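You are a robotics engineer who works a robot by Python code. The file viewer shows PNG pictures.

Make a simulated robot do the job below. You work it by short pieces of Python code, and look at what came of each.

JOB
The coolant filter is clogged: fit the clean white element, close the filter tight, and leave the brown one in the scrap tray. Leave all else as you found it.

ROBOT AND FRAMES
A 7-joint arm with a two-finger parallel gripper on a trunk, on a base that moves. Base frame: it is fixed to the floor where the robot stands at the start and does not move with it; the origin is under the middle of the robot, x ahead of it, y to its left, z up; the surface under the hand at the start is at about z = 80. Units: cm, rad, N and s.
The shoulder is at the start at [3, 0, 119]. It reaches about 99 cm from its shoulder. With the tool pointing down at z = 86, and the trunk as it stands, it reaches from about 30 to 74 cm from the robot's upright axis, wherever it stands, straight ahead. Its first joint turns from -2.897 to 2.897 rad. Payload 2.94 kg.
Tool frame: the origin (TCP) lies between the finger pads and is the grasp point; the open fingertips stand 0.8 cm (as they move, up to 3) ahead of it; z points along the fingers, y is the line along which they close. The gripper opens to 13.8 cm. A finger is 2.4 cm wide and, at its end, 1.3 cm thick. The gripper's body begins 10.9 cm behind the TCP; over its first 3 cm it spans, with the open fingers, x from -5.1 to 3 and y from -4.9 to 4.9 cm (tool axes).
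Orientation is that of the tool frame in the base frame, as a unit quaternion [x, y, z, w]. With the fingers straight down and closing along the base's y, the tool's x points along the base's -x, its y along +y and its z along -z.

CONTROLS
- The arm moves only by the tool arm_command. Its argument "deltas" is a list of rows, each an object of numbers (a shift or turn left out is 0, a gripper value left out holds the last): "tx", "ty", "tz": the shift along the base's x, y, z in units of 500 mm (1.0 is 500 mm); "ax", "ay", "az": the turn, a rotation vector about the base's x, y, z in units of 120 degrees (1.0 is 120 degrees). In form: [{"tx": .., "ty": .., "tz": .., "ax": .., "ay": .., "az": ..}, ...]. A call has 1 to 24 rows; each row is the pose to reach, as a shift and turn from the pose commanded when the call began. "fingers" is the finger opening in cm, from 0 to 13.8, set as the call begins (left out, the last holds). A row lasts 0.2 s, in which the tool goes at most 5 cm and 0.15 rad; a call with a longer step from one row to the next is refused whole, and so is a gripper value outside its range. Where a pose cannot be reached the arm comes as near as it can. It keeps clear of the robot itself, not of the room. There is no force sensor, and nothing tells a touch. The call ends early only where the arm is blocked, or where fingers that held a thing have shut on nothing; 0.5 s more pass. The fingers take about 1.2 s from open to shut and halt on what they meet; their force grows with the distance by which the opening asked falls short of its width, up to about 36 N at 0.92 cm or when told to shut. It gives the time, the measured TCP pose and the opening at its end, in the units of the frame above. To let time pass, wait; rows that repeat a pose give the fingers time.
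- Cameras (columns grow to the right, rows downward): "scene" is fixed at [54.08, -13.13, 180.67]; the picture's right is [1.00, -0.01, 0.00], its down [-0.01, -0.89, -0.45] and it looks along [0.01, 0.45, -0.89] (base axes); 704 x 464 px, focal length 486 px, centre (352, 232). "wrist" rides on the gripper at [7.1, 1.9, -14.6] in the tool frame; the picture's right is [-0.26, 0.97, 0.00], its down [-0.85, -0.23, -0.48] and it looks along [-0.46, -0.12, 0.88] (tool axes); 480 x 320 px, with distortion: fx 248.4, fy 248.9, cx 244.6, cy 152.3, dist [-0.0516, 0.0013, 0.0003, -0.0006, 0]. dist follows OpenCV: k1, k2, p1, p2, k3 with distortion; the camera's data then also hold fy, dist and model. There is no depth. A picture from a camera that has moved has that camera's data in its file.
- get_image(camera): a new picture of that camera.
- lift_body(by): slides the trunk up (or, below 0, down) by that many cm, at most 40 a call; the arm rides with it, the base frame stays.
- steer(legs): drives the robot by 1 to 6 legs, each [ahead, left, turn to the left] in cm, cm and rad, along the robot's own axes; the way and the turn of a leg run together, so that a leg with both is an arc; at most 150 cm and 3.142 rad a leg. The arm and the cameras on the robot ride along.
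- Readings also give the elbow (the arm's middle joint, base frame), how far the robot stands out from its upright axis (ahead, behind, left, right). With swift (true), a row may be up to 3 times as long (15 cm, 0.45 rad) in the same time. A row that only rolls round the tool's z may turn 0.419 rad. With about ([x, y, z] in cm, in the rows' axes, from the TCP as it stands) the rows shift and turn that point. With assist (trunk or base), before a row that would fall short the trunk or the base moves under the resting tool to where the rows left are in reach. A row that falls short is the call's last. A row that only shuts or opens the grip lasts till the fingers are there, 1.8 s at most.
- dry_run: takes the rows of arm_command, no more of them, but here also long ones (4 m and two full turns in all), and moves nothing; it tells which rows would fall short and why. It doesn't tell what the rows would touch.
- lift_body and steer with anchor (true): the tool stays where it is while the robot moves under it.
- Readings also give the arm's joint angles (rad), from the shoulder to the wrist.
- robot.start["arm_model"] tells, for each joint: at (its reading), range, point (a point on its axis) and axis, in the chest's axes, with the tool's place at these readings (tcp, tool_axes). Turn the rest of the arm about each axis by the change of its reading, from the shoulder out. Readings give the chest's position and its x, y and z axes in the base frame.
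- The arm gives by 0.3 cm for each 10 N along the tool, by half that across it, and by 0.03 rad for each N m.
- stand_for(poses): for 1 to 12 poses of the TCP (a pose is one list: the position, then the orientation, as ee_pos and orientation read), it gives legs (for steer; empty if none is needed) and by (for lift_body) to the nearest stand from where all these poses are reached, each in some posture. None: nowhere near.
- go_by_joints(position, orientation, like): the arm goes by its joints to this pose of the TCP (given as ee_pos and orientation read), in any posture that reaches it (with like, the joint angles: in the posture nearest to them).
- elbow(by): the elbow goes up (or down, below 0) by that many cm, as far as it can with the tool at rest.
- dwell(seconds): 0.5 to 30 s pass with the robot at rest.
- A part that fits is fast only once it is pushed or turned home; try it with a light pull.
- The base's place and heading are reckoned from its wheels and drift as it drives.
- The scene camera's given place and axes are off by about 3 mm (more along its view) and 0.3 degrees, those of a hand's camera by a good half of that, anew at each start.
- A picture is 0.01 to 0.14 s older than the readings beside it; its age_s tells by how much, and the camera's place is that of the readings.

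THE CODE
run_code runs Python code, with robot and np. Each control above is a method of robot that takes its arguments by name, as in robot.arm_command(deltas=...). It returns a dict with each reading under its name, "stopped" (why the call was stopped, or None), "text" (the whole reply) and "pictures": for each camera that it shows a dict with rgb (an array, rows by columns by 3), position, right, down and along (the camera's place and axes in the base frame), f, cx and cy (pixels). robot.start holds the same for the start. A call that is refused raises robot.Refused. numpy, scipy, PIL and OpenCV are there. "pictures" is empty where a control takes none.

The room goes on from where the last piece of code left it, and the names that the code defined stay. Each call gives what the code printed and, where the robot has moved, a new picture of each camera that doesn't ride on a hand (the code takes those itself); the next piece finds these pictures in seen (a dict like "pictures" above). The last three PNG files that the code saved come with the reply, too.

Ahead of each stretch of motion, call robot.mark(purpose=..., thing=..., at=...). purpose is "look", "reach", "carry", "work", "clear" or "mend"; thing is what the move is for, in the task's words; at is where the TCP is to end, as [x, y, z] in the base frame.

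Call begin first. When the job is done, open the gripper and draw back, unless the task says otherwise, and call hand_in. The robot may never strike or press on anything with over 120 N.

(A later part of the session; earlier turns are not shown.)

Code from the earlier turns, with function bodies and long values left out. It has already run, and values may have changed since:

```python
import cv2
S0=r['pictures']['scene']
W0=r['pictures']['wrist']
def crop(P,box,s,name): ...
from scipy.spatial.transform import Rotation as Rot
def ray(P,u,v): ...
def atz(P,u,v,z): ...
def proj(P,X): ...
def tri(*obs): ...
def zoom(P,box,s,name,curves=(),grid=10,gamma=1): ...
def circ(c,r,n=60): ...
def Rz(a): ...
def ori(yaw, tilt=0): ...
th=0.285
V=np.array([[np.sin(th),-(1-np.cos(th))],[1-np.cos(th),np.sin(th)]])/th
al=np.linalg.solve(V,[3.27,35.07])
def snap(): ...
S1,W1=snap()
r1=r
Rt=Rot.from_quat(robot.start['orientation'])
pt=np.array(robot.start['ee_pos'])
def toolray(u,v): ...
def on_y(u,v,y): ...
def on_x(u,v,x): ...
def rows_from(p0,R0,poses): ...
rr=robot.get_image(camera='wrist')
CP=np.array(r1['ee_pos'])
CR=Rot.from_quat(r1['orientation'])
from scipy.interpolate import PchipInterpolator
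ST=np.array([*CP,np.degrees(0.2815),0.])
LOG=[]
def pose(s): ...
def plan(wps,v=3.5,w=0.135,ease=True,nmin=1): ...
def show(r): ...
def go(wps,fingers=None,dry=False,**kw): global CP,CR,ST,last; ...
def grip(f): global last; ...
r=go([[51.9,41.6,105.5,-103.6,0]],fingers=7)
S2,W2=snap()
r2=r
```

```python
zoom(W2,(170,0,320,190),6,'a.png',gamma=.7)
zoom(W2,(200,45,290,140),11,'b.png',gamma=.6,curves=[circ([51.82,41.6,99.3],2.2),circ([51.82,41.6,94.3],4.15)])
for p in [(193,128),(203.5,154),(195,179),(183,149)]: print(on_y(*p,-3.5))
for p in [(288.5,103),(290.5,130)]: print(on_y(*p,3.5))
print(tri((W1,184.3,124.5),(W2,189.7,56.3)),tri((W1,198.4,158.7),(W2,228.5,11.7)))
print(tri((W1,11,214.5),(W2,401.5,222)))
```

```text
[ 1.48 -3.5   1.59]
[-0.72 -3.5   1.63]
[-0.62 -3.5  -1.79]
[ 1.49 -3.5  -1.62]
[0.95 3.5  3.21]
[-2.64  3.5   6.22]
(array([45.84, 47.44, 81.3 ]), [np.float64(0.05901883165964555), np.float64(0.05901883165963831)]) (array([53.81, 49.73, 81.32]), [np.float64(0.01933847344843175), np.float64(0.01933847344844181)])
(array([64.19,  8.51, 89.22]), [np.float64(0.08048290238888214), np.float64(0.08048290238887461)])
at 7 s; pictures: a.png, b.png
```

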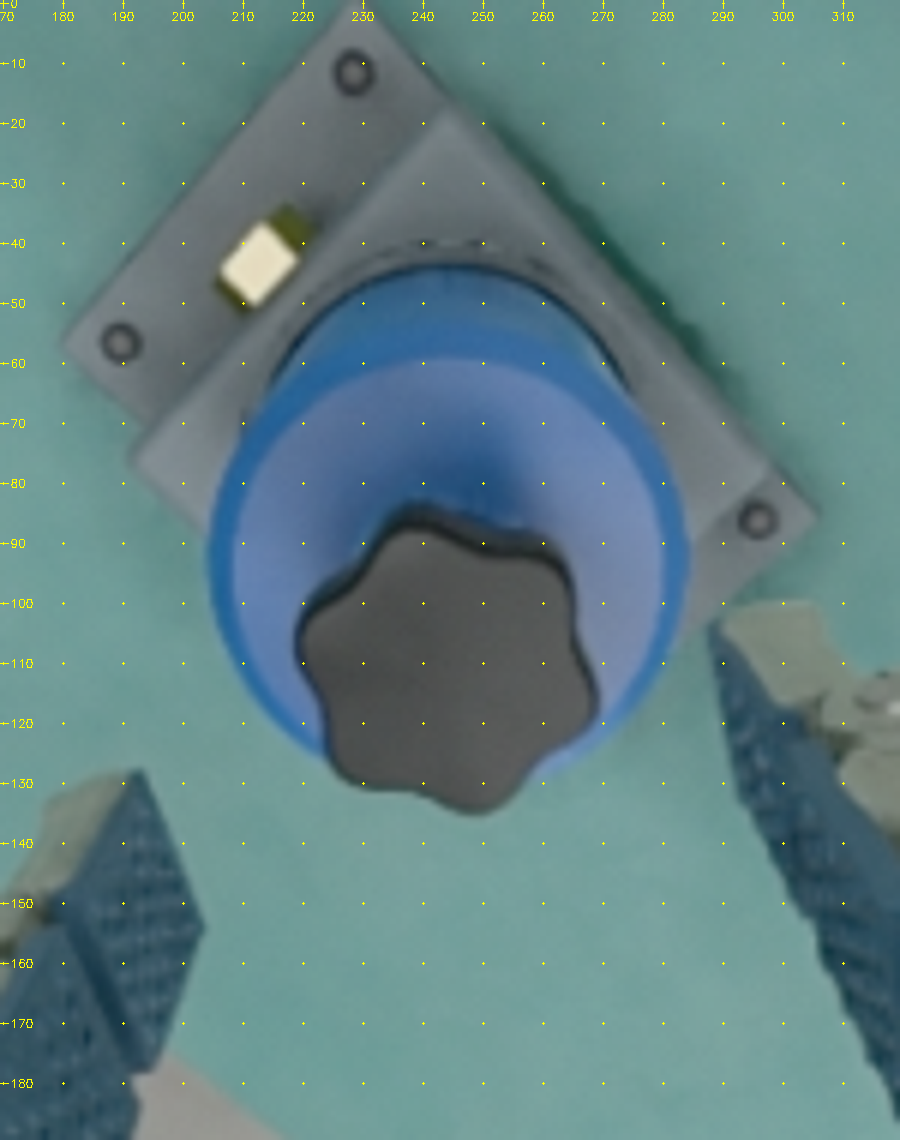

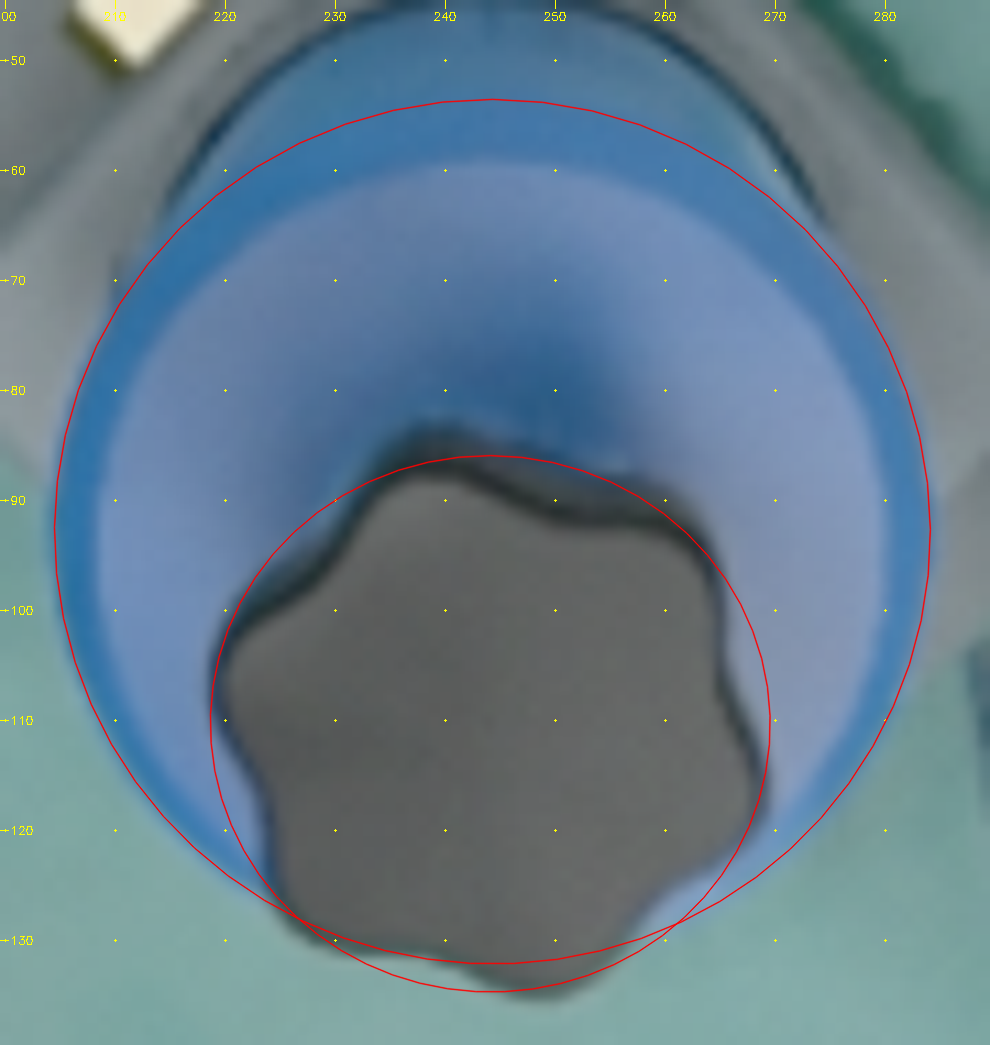

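```python
from scipy.optimize import least_squares
CT={k:(Rt.inv().apply(W0[k]-(pt if k=='position' else 0)) if k in('position','right','down','along') else W0[k]) for k in W0}
def camT(x):
    C=dict(CT);C['position']=CT['position']+x[:3];R=Rot.from_rotvec(x[3:6])
    for k in('right','down','along'):C[k]=R.apply(CT[k])
    return C
# gap idx, sx, sy, root?, u, v
OBS=[(0,1,1,0,345.5,99.5),(0,-1,1,0,347.5,133),(0,-1,1,1,371,155.5),(0,1,1,1,370.5,116),(0,1,-1,0,142.3,151.5),(0,-1,-1,0,157.3,178),(0,1,-1,1,119.5,178.5),
(1,1,-1,0,193,127.8),(1,-1,-1,0,203.6,154),(1,-1,-1,1,195.5,177.5),(1,1,1,0,287.7,103),(1,-1,1,0,292.5,132.5)]
gaps=[13.82,7.0]
def res(x):
    C=camT(x);zt=[x[8],x[9]];o=[]
    for g,sx,sy,ro,u,v in OBS:
        o+=list((proj(C,[sx*x[6],sy*gaps[g]/2,zt[g]-ro*x[7]])[0]-[u,v])/.7)
    return np.r_[o,x[:3]/.17,x[3:6]/.003,(x[8]-.8)/.08]
f=least_squares(res,[0,0,0,0,0,0,1.2,3.6,.8,2.3]);print(np.round(f.x,4).tolist(),f.fun)
CAL=f.x[:6]
def fix(W,r):
    C=camT(CAL);R=Rot.from_quat(r['orientation']);
    M=np.c_[W['right'],W['down'],W['along']]@np.c_[CT['right'],CT['down'],CT['along']].T
    R=Rot.from_matrix(M);p=W['position']-R.apply(CT['position'])
    Q=dict(W);Q['position']=p+R.apply(C['position'])
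    for k in('right','down','along'):Q[k]=R.apply(C[k])
    Q['tcp']=p;Q['R']=R
    return Q
W2f=fix(W2,r2);print(W2f['tcp'])
L=[(238.5,87.8),(262,94),(268.7,116.5),(249,135),(226.5,128),(220.5,105.5)]
for z in(99,99.3,99.6):
    P=np.array([atz(W2f,*p,z) for p in L]);c=P.mean(0);print(c,np.linalg.norm(P-c,axis=1).mean(),np.degrees(np.arctan2((P-c)[:,1],(P-c)[:,0]))%60)
print(atz(W2f,*proj(W2,[51.82,41.6,94.3])[0],94.3))
a,b=atz(W2f,189.7,56.5,81.3),atz(W2f,295.8,86.2,81.3);print((a+b)/2,np.linalg.norm(a-b))
print(np.linalg.norm(atz(S0,314.5,190.5,81.3)-atz(S0,367.7,233.2,81.3)))
print('tips in scene',atz(S2,317,160.3,102.9),atz(S2,355,167,102.9))
```

```text
[-0.1866, 0.1496, 0.3836, -0.0031, 0.0027, 0.0021, 1.1537, 3.3285, 0.715, 2.6678] [ 0.29 -1.16  1.41 -1.75 -0.19  1.23 -1.42  2.23 -0.89 -1.1  -2.03 -0.3
  1.76 -0.59  0.27 -0.52  0.21  0.09  1.47  1.18 -0.99  0.03  0.43 -0.39
 -1.1   0.88  2.26 -1.03  0.9   0.69 -1.06]
[ 51.86  41.3  105.22]
[52.   41.43 99.  ] 2.155260790080399 [13.75 16.99 19.43 12.16 14.91 15.71]
[52.05 41.52 99.3 ] 2.123668145133598 [13.75 16.99 19.43 12.16 14.91 15.71]
[52.1  41.61 99.6 ] 2.0920755001867986 [13.75 16.99 19.43 12.16 14.91 15.71]
[52.06 41.53 94.3 ]
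[52.07 41.62 81.3 ] 16.438129006039567
16.98028921077403
tips in scene [ 48.02  41.76 102.9 ] [ 55.35  40.1  102.9 ]
at 7 s; pictures: none, as the robot has not moved
```

```python
print(CT['position'])
import time
for i in range(4):
    rr=robot.get_image(camera='wrist');W=rr['pictures']['wrist'];print(fix(W,r2)['tcp'],fix(W,r2)['R'].as_quat().round(4).tolist(),W['age_s'],{k:v for k,v in rr.items() if k!='pictures'})
    time.sleep(.3)
g=lambda P:cv2.cvtColor(np.asarray(P['rgb']).astype(np.uint8),cv2.COLOR_RGB2GRAY).astype(np.float32)
print(cv2.phaseCorrelate(g(W2)[0:128,200:285],g(W)[0:128,200:285]))
print(fix(W1,r1)['tcp'],r1['ee_pos'])
print(np.linalg.norm(atz(S0,332.5,243.3,81.3)-atz(S0,367.7,233.2,81.3)),np.linalg.norm(atz(W2f,189.7,56.5,81.3)-atz(W2f,228.5,11.7,81.3)))
```

```text
[  7.12   1.82 -14.63]
[ 51.86  41.3  105.22] [0.7868, 0.6173, 0.0001, -0.0006] 0.028 {'stopped': None, 'text': 'taken', 'taken': ''}
[ 51.86  41.3  105.22] [0.7868, 0.6173, 0.0001, -0.0006] 0.028 {'stopped': None, 'text': 'taken', 'taken': ''}
[ 51.86  41.3  105.22] [0.7868, 0.6173, 0.0001, -0.0006] 0.028 {'stopped': None, 'text': 'taken', 'taken': ''}
[ 51.86  41.3  105.22] [0.7868, 0.6173, 0.0001, -0.0006] 0.028 {'stopped': None, 'text': 'taken', 'taken': ''}
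((-0.005820775814065371, -0.0001584971885648656), 0.9864002012544208)
[ 33.88  59.67 113.84] [33.9, 59.57, 113.94]
8.399508345553159 8.20409518716839
at 7 s; pictures: none, as the robot has not moved
```

```python
ST=np.array([51.86,41.30,105.22,-103.77,0]);CP,CR=pose(ST)
def snap():
    a=robot.get_image(camera='scene');b=robot.get_image(camera='wrist')
    W=fix(b['pictures']['wrist'],None);W['raw']=b['pictures']['wrist']
    print('   rest tcp',W['tcp'],'err',W['tcp']-CP,'rot',np.degrees((W['R']*CR.inv()).as_rotvec()))
    return a['pictures']['scene'],W
go([[52.0,41.55,100.2,-104.2,0]],v=2.5)
S3,W3=snap()
grip(0)
S4,W4=snap()
zoom(W3,(160,40,330,200),6,'a.png',gamma=.7,curves=[circ([52,41.55,99.3],2.15),circ([52,41.55,94.3],4.1)])
zoom(W4,(160,40,330,200),6,'b.png',gamma=.7)
zoom(S4,(300,130,385,230),10,'c.png')
```

```text
t 8.2 pos [51.9, 41.7, 100.17] err [-0.1   0.15 -0.03] rot err deg [0.04 0.32 0.07] gap 7.0 q [0.173, 0.476, 0.049, 1.871, -0.031, 0.798, 1.991] stopped None
Traceback (most recent call last):
  File "code11", line 9, in <module>
    S3,W3=snap()
          ~~~~^^
  File "code11", line 5, in snap
    W=fix(b['pictures']['wrist'],None);W['raw']=b['pictures']['wrist']
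  File "code9", line 20, in fix
    C=camT(CAL);R=Rot.from_quat(r['orientation']);
                                ~^^^^^^^^^^^^^^^
TypeError: 'NoneType' object is not subscriptable
at 8 s; pictures: scene
```

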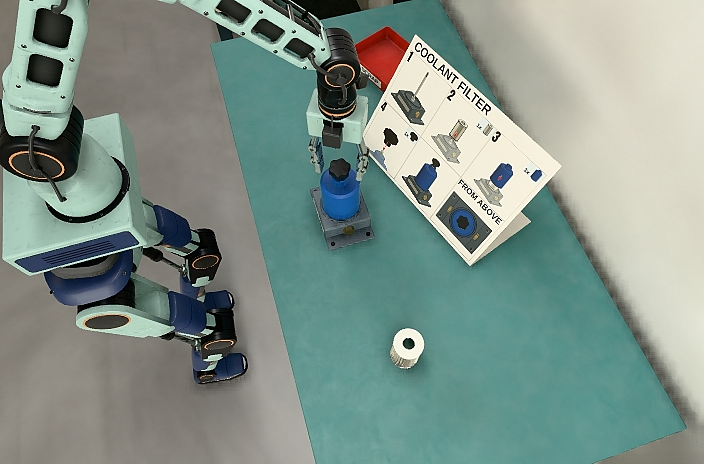

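```python
def fix(W,r=None):
    W=W.get('raw',W);C=camT(CAL)
    M=np.c_[W['right'],W['down'],W['along']]@np.c_[CT['right'],CT['down'],CT['along']].T
    R=Rot.from_matrix(M);p=W['position']-R.apply(CT['position'])
    Q=dict(W);Q['position']=p+R.apply(C['position'])
    for k in('right','down','along'):Q[k]=R.apply(C[k])
    Q['tcp']=p;Q['R']=R;Q['raw']=W
    return Q
S3,W3=snap()
zoom(W3,(160,40,330,200),6,'a.png',gamma=.7,curves=[circ([52,41.55,99.3],2.15),circ([52,41.55,94.3],4.1)])
zoom(S3,(300,130,385,230),10,'c.png')
```

```text
rest tcp [ 52.08  41.67 100.03] err [ 0.08  0.12 -0.17] rot [-0.09  0.12  0.13]
at 8 s; pictures: a.png, c.png
```

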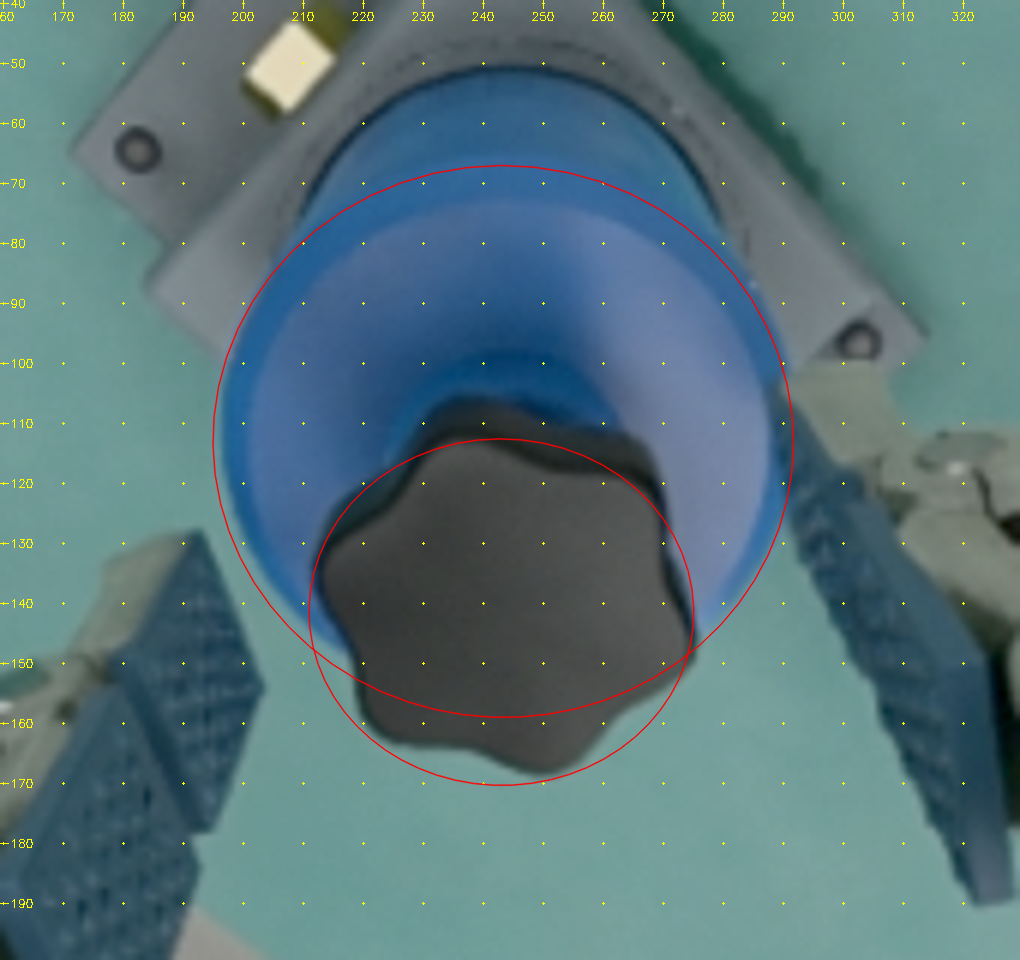

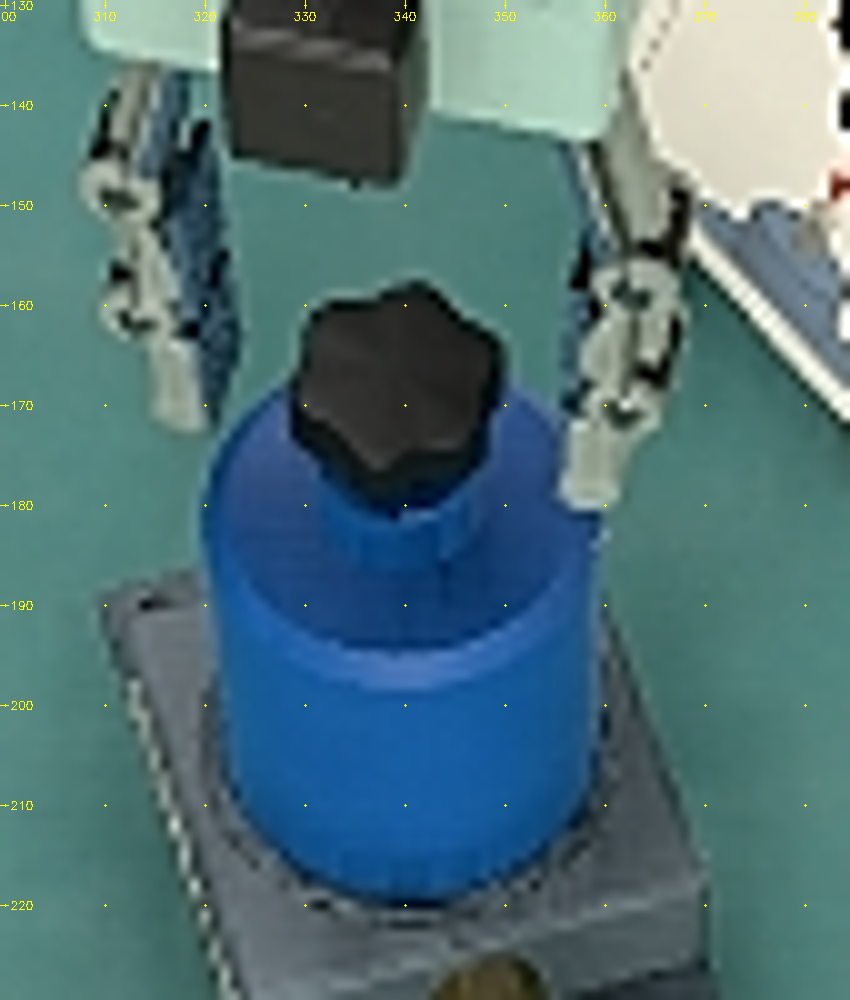

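```python
grip(0)
S4,W4=snap()
robot.mark(purpose='work',thing='filter knob',at=[52.0,41.55,100.3])
go([[52.0,41.55,100.24,-59,0]],w=.25)
S5,W5=snap()
zoom(W4,(160,40,330,200),5,'a.png',gamma=.7)
zoom(W5,(160,40,330,200),5,'b.png',gamma=.7)
zoom(S5,(300,130,385,230),10,'c.png')
```

```text
t 9.4 pos [51.98, 41.71, 100.11] err [-0.02  0.16 -0.09] rot err deg [0.02 0.16 0.07] gap 4.5 q [0.171, 0.476, 0.049, 1.871, -0.031, 0.798, 1.991] stopped None
   rest tcp [ 52.01  41.78 100.09] err [ 0.01  0.23 -0.11] rot [-0.05  0.13  0.17]
t 10.9 pos [51.71, 41.79, 100.31] err [-0.29  0.24  0.07] rot err deg [-0.04  0.16  0.43] gap 4.5 q [0.3, 0.482, 0.209, 1.874, -0.134, 0.801, 1.285] stopped None
   rest tcp [ 51.83  41.81 100.27] err [-0.17  0.26  0.03] rot [-0.06  0.14  0.3 ]
at 11 s; pictures: scene, a.png, b.png, c.png
```

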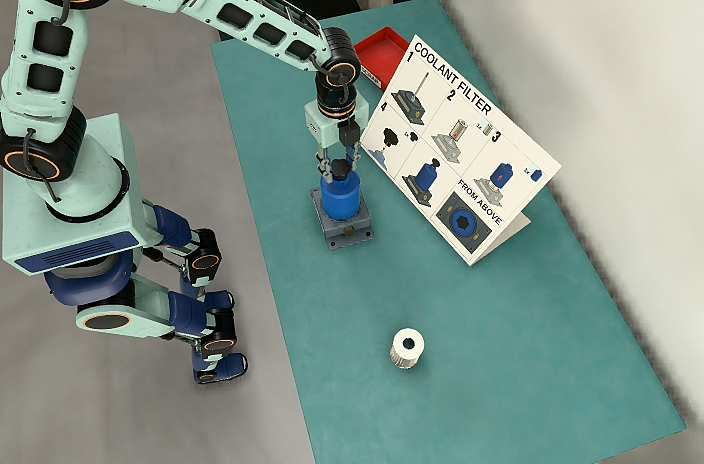

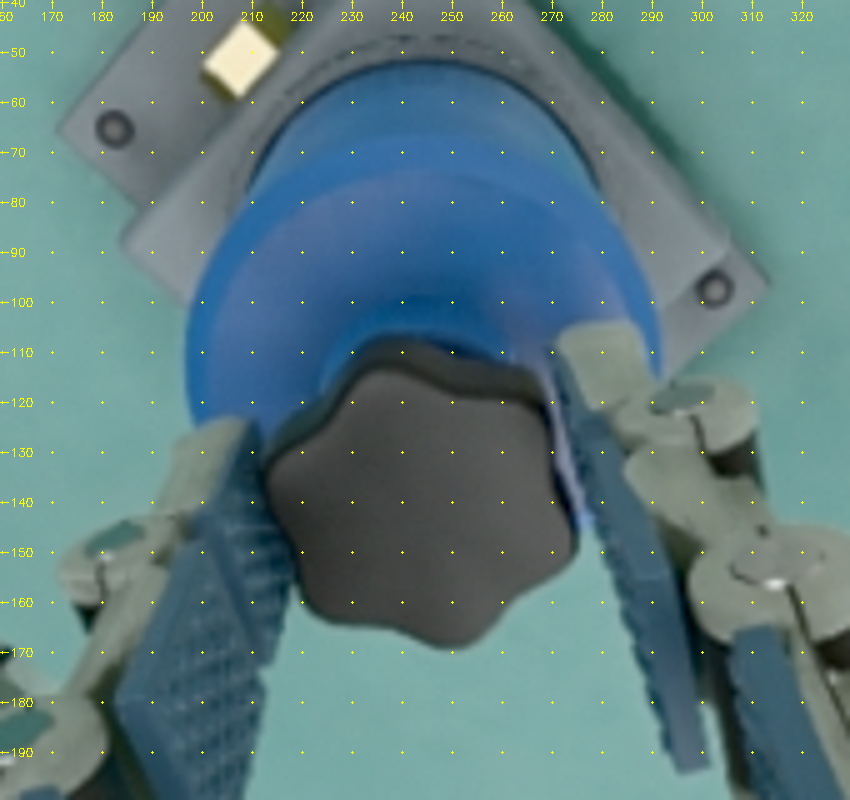

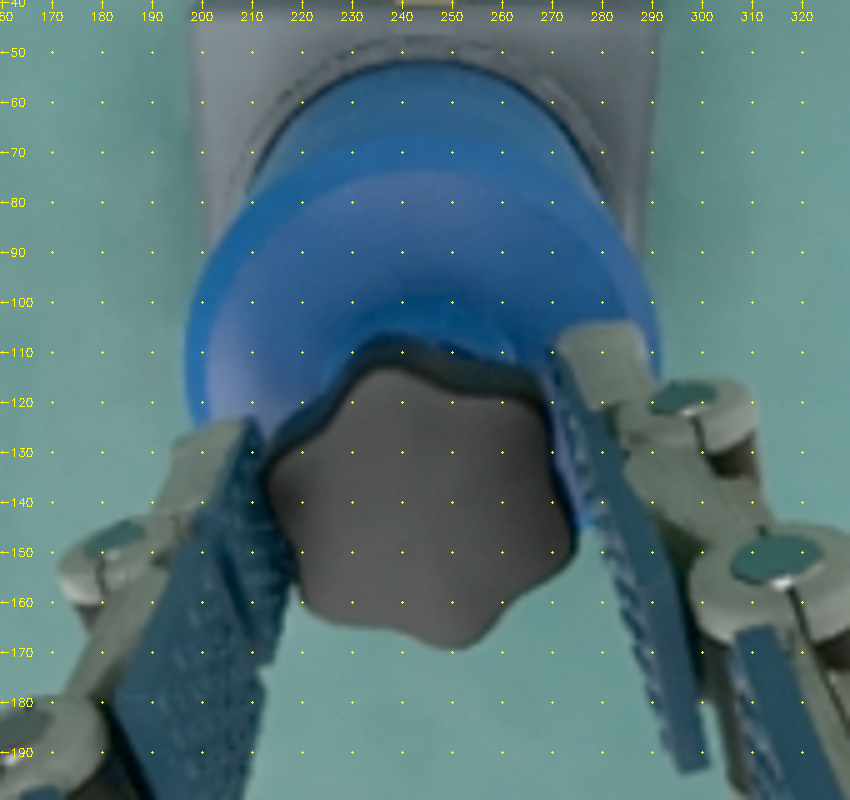

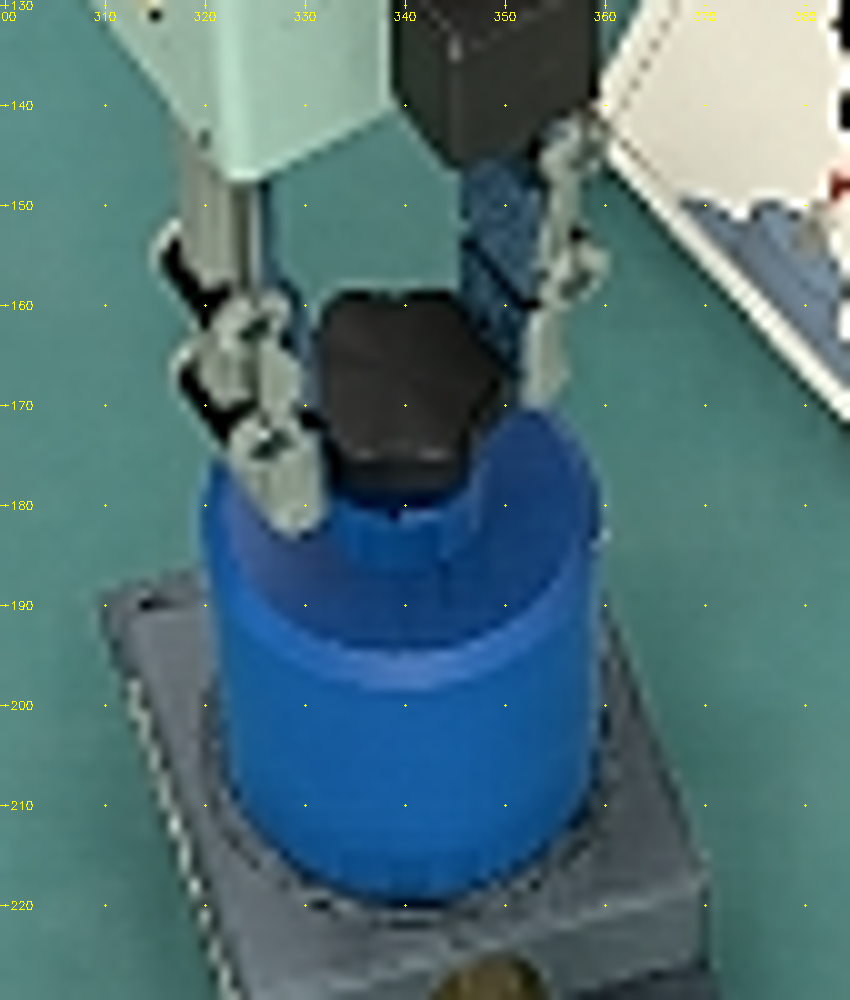

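```python
print(last['text'])
r=go([[51.9,41.75,100.6,160,0]],w=.38)
print(r['text'])
S6,W6=snap()
zoom(W6,(160,40,330,200),5,'b.png',gamma=.7)
zoom(S6,(300,130,385,230),10,'c.png',gamma=.7)
```

```text
clock: 10.9
ee_pos: [51.71, 41.79, 100.31]
orientation: [0.489, 0.872, -0.001, -0.001]
finger_gap: 4.5
joint angles: [0.3, 0.482, 0.209, 1.874, -0.134, 0.801, 1.285]
elbow: [25.21, 35.29, 149.35]
joints allow a turn about the tool's z of: [2.618, -5.061]
trunk travel left (down, up): [-41.0, 4.4]
robot x, y, heading: [2.82, 34.34, 0.277]
stands out: [54.7, 28.3, 28.3, 28.3]
chest position: [2.76, 34.0, 118.95]
chest axes: [[0.9608, 0.2774, 0.0002], [-0.2774, 0.9608, -0.0003], [-0.0003, 0.0002, 1.0]]
t 13.6 pos [52.11, 41.51, 100.28] err [ 0.21 -0.24 -0.32] rot err deg [-0.17 -0.32 -0.04] gap 4.5 q [0.929, 0.756, 1.079, 1.878, -0.801, 1.011, -2.007] stopped None
clock: 13.6
ee_pos: [52.11, 41.51, 100.28]
orientation: [0.985, -0.174, 0.003, 0.001]
finger_gap: 4.5
joint angles: [0.929, 0.756, 1.079, 1.878, -0.801, 1.011, -2.007]
elbow: [28.0, 21.48, 144.12]
joints allow a turn about the tool's z of: [6.283, -1.222]
trunk travel left (down, up): [-41.0, 4.4]
robot x, y, heading: [2.82, 34.34, 0.277]
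stands out: [56.2, 28.3, 28.3, 28.3]
chest position: [2.87, 33.92, 118.93]
chest axes: [[0.9608, 0.2774, -0.0009], [-0.2774, 0.9608, 0.0009], [0.0012, -0.0006, 1.0]]
   rest tcp [ 52.13  41.42 100.21] err [ 0.23 -0.33 -0.39] rot [-0.19 -0.32 -0.  ]
at 14 s; pictures: scene, b.png, c.png
```

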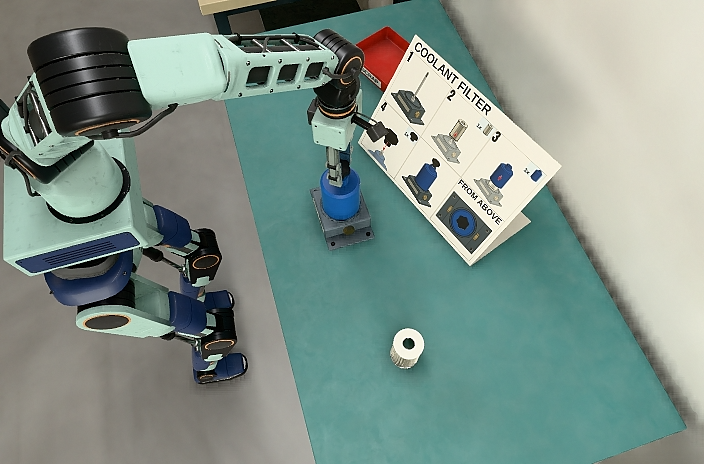

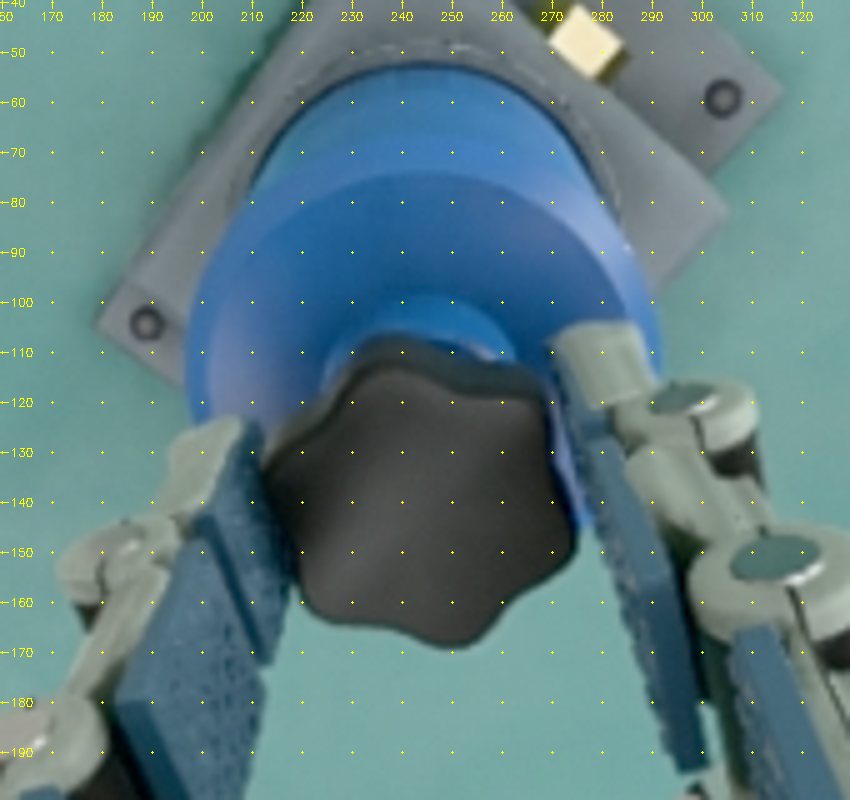

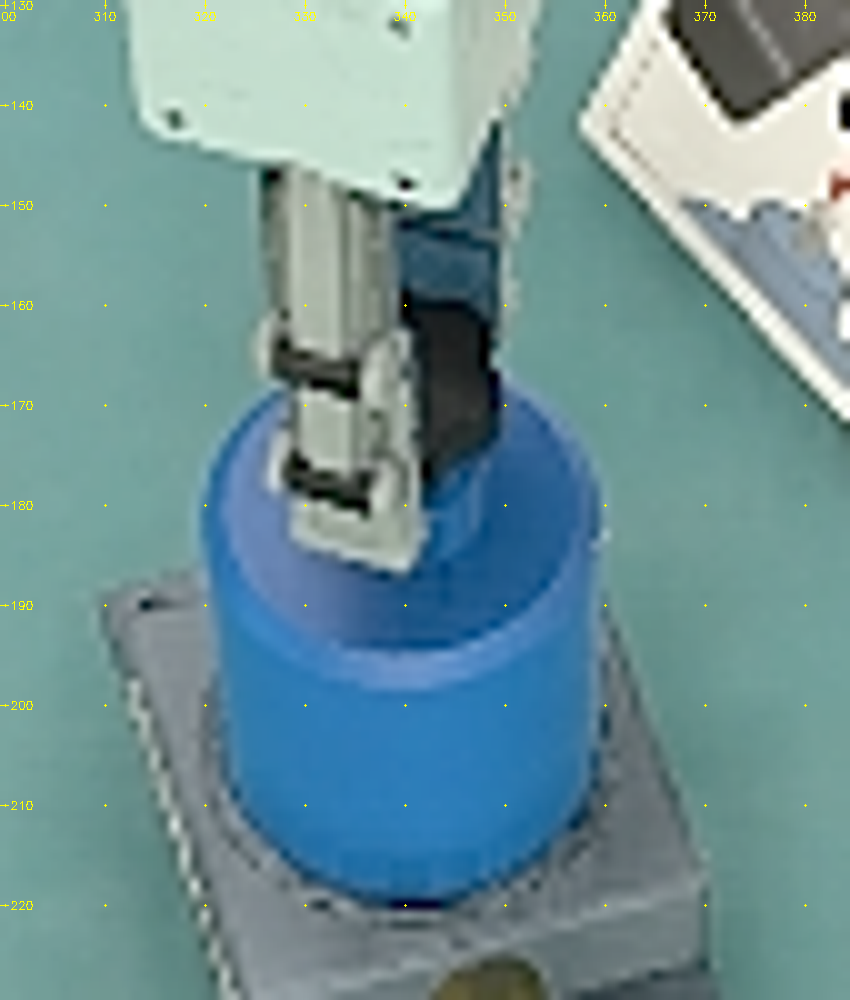

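```python
C=np.array([51.95,41.58])
def release(f,z):
    # open while easing the pull
    go([[*C,z,ST[3],0]],fingers=f,nmin=2)
release(6.3,100.3)
go([[*C,100.3,-140,0]],w=.40)
S7,W7=snap()
grip(0)
S8,W8=snap()
r=go([[*C,100.85,180,0]],w=.38)
print(r['text'])
S9,W9=snap()
zoom(W8,(160,40,330,200),5,'a.png',gamma=.7)
zoom(W9,(160,40,330,200),5,'b.png',gamma=.7)
zoom(S9,(300,130,385,230),10,'c.png',gamma=.7)
```

```text
t 14.5 pos [51.99, 41.77, 100.47] err [0.04 0.19 0.17] rot err deg [-0.21  0.15  0.3 ] gap 6.34 q [0.92, 0.761, 1.08, 1.866, -0.794, 1.025, -2.012] stopped None
t 17.8 pos [51.88, 41.82, 100.6] err [-0.07  0.24  0.3 ] rot err deg [-0.25  0.03 -0.01] gap 6.34 q [0.045, 0.469, -0.103, 1.868, 0.061, 0.81, 2.545] stopped None
   rest tcp [ 52.05  41.71 100.59] err [0.1  0.13 0.29] rot [-0.22  0.05 -0.09]
t 19.0 pos [51.99, 41.66, 100.6] err [0.04 0.08 0.3 ] rot err deg [-0.36 -0.01  0.35] gap 4.53 q [0.045, 0.469, -0.105, 1.868, 0.059, 0.806, 2.541] stopped None
   rest tcp [ 52.18  41.7  100.56] err [0.23 0.12 0.26] rot [-0.21 -0.03  0.28]
t 22.8 pos [52.06, 41.59, 100.69] err [ 0.11  0.01 -0.16] rot err deg [-0.23 -0.23  0.57] gap 4.53 q [0.96, 0.798, 1.143, 1.873, -0.85, 1.058, -2.33] stopped None
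clock: 22.8
ee_pos: [52.06, 41.59, 100.69]
orientation: [1.0, 0.005, 0.002, 0.002]
finger_gap: 4.53
joint angles: [0.96, 0.798, 1.143, 1.873, -0.85, 1.058, -2.33]
elbow: [28.4, 20.49, 143.02]
joints allow a turn about the tool's z of: [6.283, -0.873]
trunk travel left (down, up): [-41.0, 4.4]
robot x, y, heading: [2.82, 34.34, 0.277]
stands out: [58.3, 28.3, 28.3, 28.3]
chest position: [2.78, 33.94, 119.03]
chest axes: [[0.9607, 0.2774, -0.0007], [-0.2774, 0.9607, 0.0006], [0.0009, -0.0003, 1.0]]
   rest tcp [ 52.09  41.54 100.59] err [ 0.14 -0.04 -0.26] rot [-0.23 -0.28  0.53]
at 23 s; pictures: scene, a.png, b.png, c.png
```

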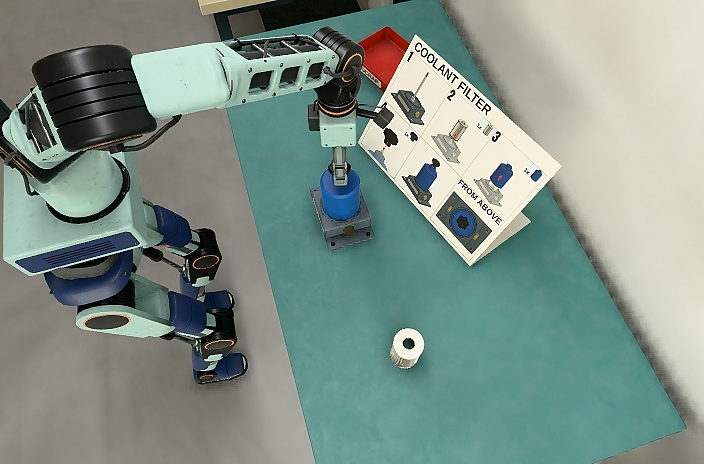

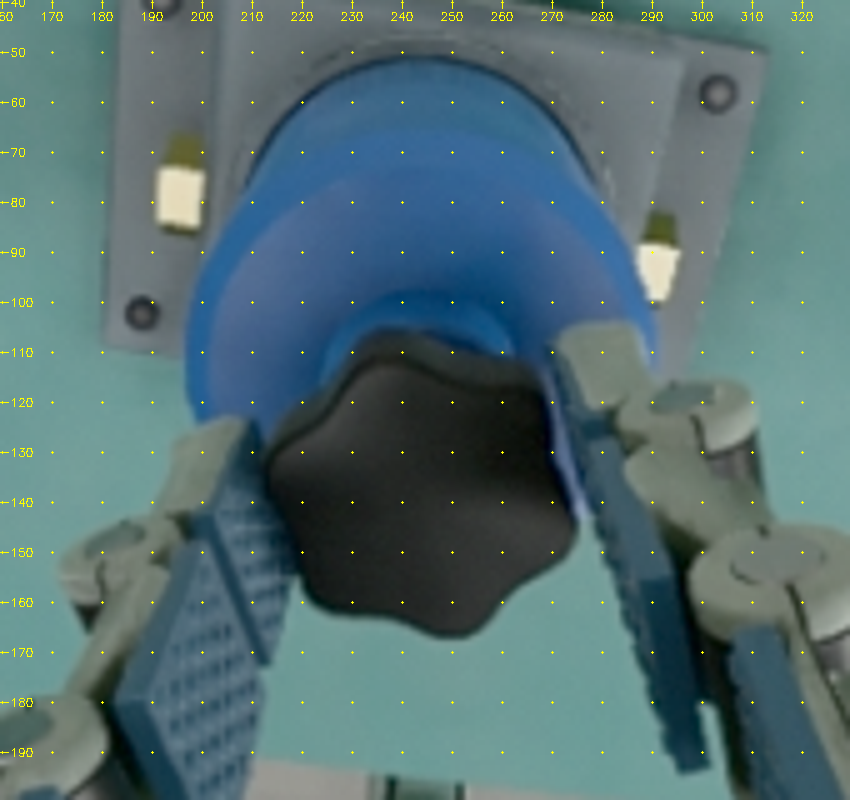

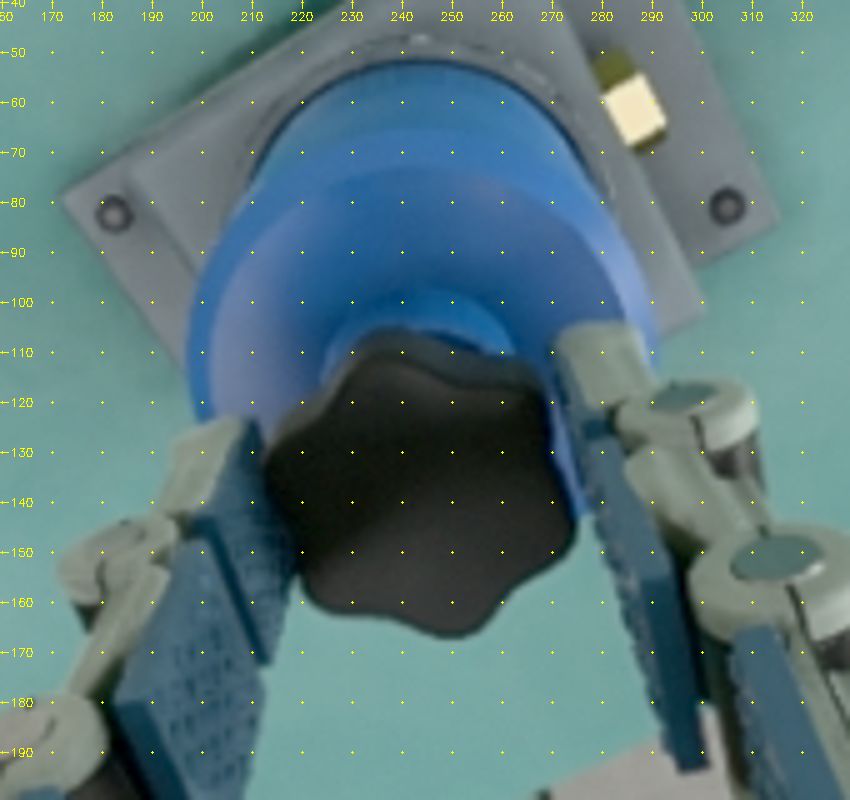

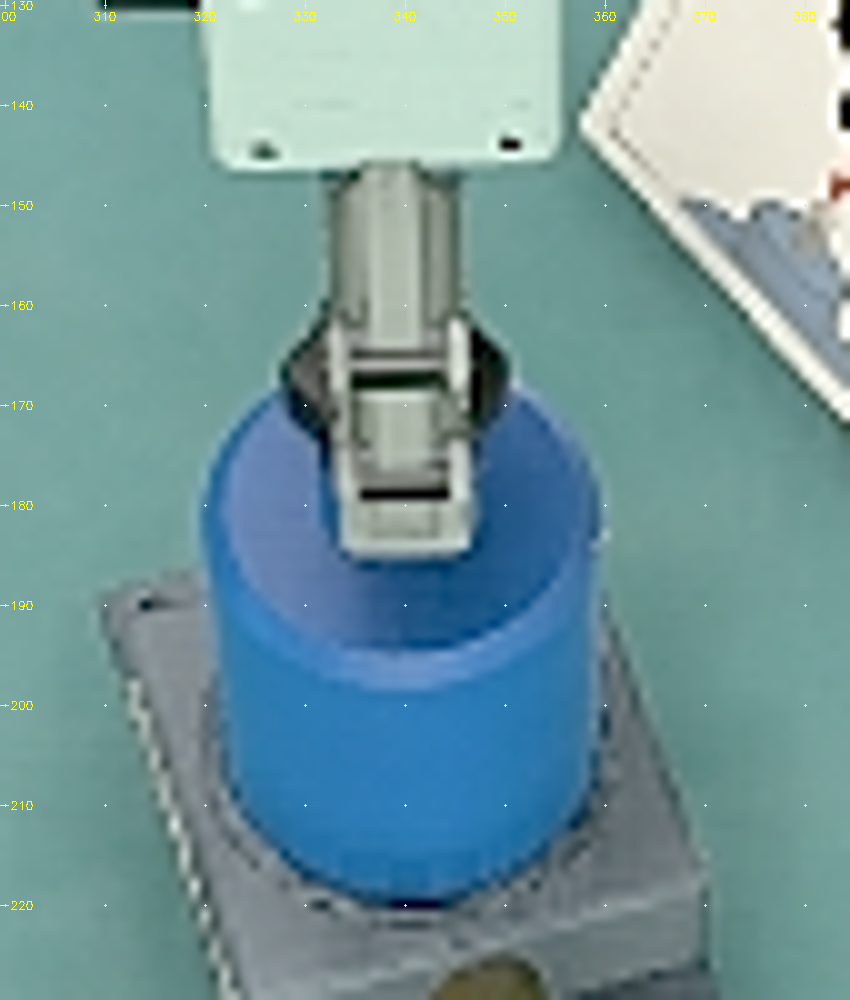

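```python
release(6.3,100.15)
go([[*C,100.15,-140,0]],w=.40)
S7,W7=snap()
grip(0)
S8,W8=snap()
r=go([[*C,100.7,180,0]],w=.38)
S9,W9=snap()
zoom(W8,(160,40,330,200),5,'a.png',gamma=.7)
zoom(W9,(160,40,330,200),5,'b.png',gamma=.7)
zoom(S9,(300,130,385,230),10,'c.png',gamma=.7)
```

```text
t 23.4 pos [52.05, 41.73, 100.32] err [0.1  0.15 0.17] rot err deg [-0.34 -0.23  0.23] gap 6.24 q [0.953, 0.799, 1.136, 1.874, -0.853, 1.051, -2.318] stopped None
t 27.1 pos [51.81, 41.69, 100.28] err [-0.14  0.11  0.13] rot err deg [-0.11 -0.04 -0.12] gap 6.24 q [0.031, 0.471, -0.124, 1.876, 0.077, 0.798, 2.531] stopped None
   rest tcp [ 52.03  41.67 100.27] err [0.08 0.09 0.12] rot [-0.08 -0.12 -0.19]
t 28.1 pos [51.98, 41.72, 100.25] err [0.03 0.14 0.1 ] rot err deg [-0.07 -0.15  0.24] gap 4.56 q [0.033, 0.471, -0.122, 1.876, 0.075, 0.796, 2.527] stopped None
   rest tcp [ 52.    41.57 100.4 ] err [ 0.05 -0.01  0.25] rot [-0.07 -0.25  0.26]
t 31.9 pos [51.94, 41.6, 100.54] err [-0.01  0.02 -0.16] rot err deg [-0.23  0.11  0.34] gap 4.56 q [0.956, 0.798, 1.138, 1.873, -0.848, 1.056, -2.325] stopped None
   rest tcp [ 51.99  41.39 100.42] err [ 0.04 -0.19 -0.28] rot [-0.33 -0.    0.22]
at 32 s; pictures: scene, a.png, b.png, c.png
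```

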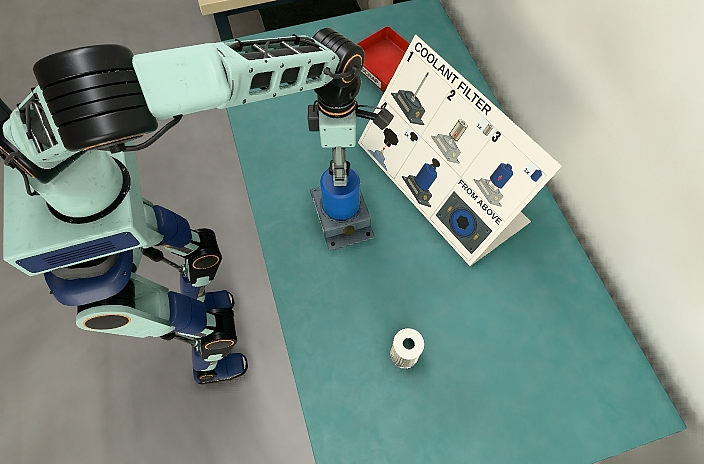

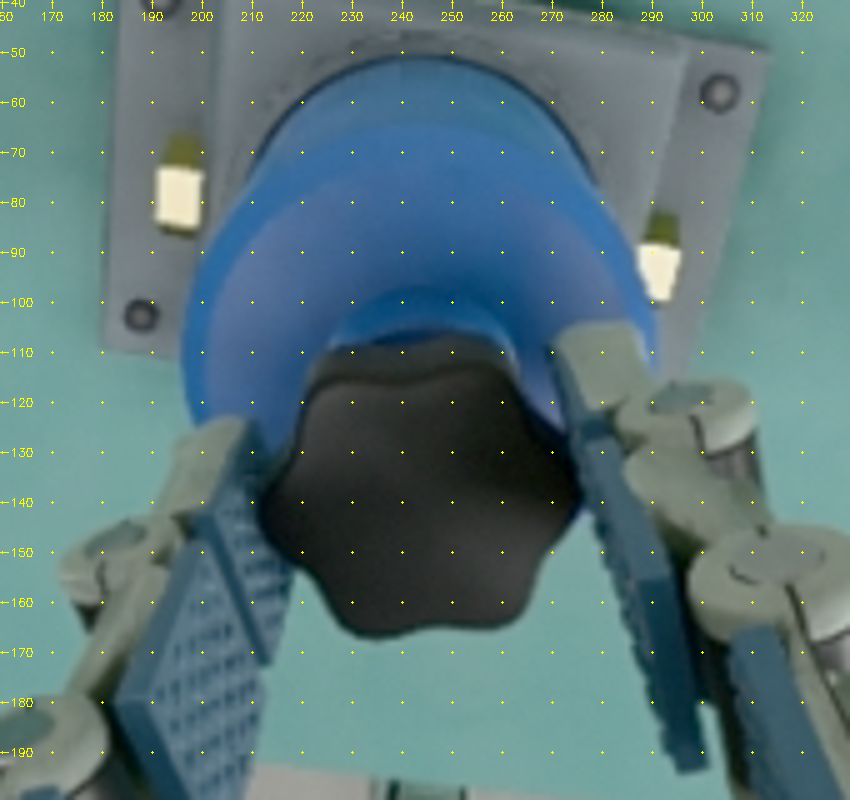

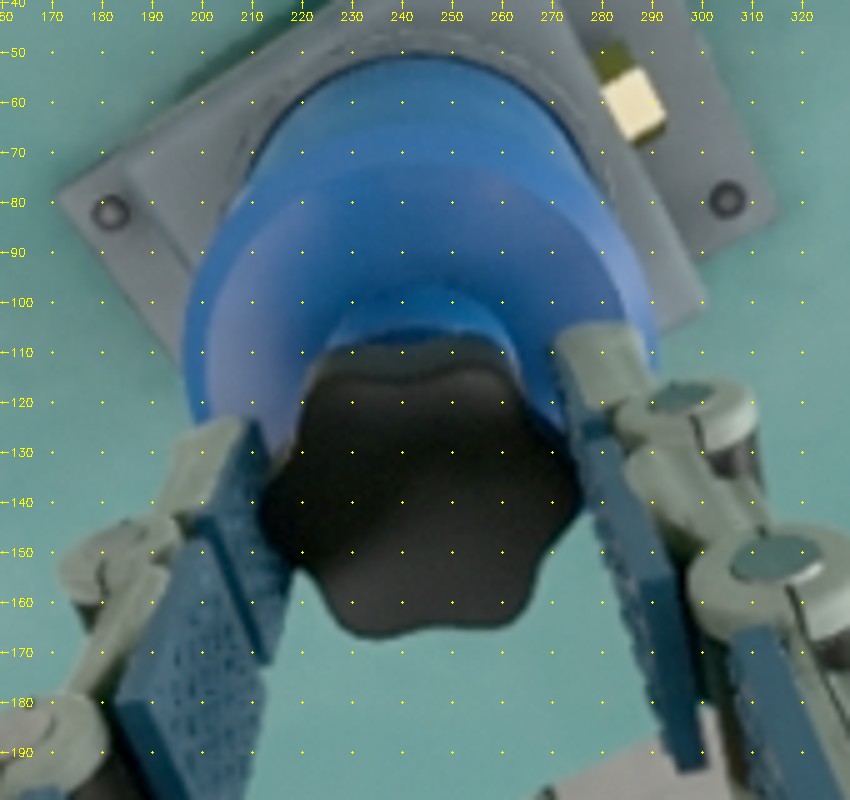

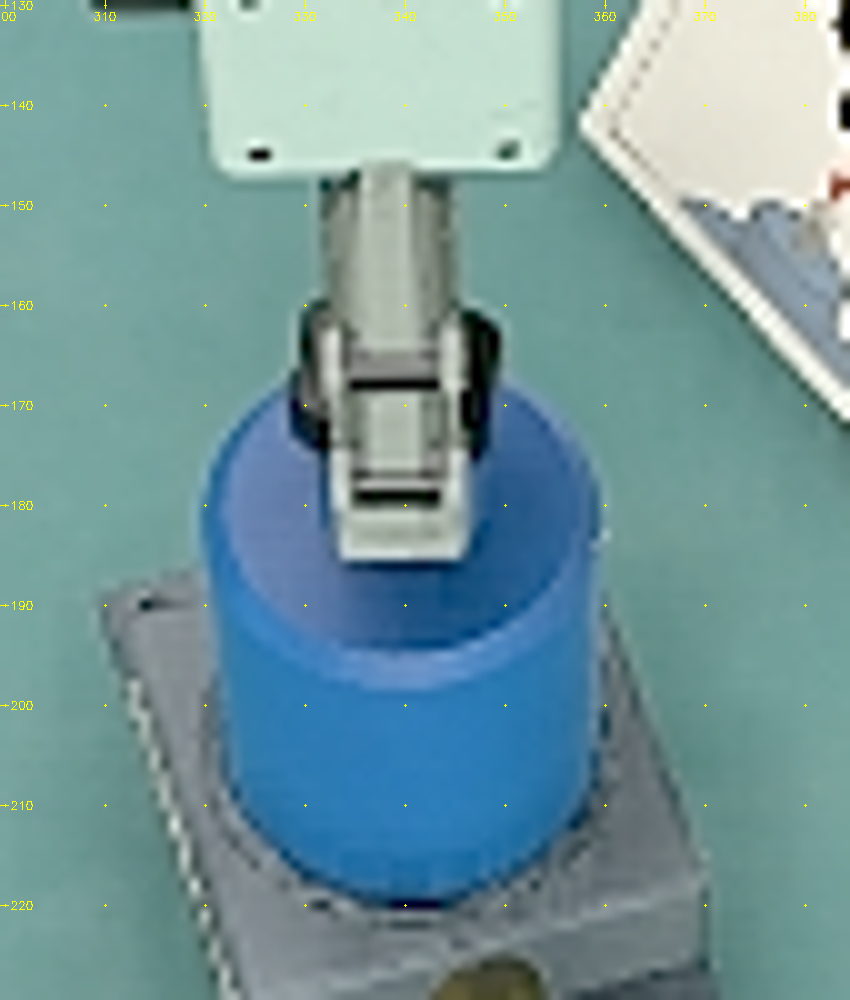

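```python
from scipy.ndimage import map_coordinates,gaussian_filter
def blob(P,u,v,r=4.2):
    G=g(P)
    for it in range(6):
        yy,xx=np.mgrid[-7:7.01:.25,-7:7.01:.25];I=map_coordinates(G,[yy+v,xx+u],order=1);rr=np.hypot(xx,yy)
        m=(rr>r+.8)&(rr<r+2);bg=np.median(I[m]);lo=I[rr<r].min()
        w=np.clip((bg-I)/(bg-lo)*2.5-.6,0,1)*(rr<r+1);w[rr<r*.6]=1
        u+=(w*xx).sum()/w.sum();v+=(w*yy).sum()/w.sum()
    return u,v
def boltz(W,a,b):
    A,B=atz(W,*blob(W,*a),81.3),atz(W,*blob(W,*b),81.3);d=np.linalg.norm(A-B);h=W['position'][2]-81.3
    print('mid',(A+B)/2,'d %.3f'%d,'tcp z by bolts %.2f'%(W['tcp'][2]+h*(16.4/d-1)),'read %.2f'%W['tcp'][2])
boltz(W2f,(189.7,56.5),(295.8,86.2))
boltz(W4,(182.5,65.5),(302.5,97))
boltz(W6,(189,104.5),(304,59.5))
boltz(W8,(188,102.5),(303.5,58))
boltz(W9,(181.7,82),(305,79.5))
```

```text
mid [52.06 41.62 81.3 ] d 16.324 tcp z by bolts 105.39 read 105.22
mid [52.03 41.72 81.3 ] d 16.267 tcp z by bolts 100.36 read 100.09
mid [52.07 41.36 81.3 ] d 16.254 tcp z by bolts 100.51 read 100.21
mid [52.08 41.59 81.3 ] d 16.358 tcp z by bolts 100.49 read 100.40
mid [52.05 41.26 81.3 ] d 16.211 tcp z by bolts 100.81 read 100.42
at 32 s; pictures: none, as the robot has not moved
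```

```python
r=go([[*C,101.15,180,0]])
S10,W10=snap()
boltz(W10,(182,81.5),(305,79))
zoom(W10,(160,40,330,200),5,'b.png',gamma=.7)
```

```text
t 32.4 pos [51.95, 41.6, 100.55] err [ 0.    0.02 -0.6 ] rot err deg [-0.11  0.23  0.23] gap 4.56 q [0.956, 0.796, 1.138, 1.873, -0.845, 1.058, -2.328] stopped None
   rest tcp [ 51.98  41.49 100.29] err [ 0.03 -0.09 -0.86] rot [-0.36  0.1   0.19]
mid [52.08 41.34 81.3 ] d 16.131 tcp z by bolts 100.85 read 100.29
at 32 s; pictures: scene, b.png
```

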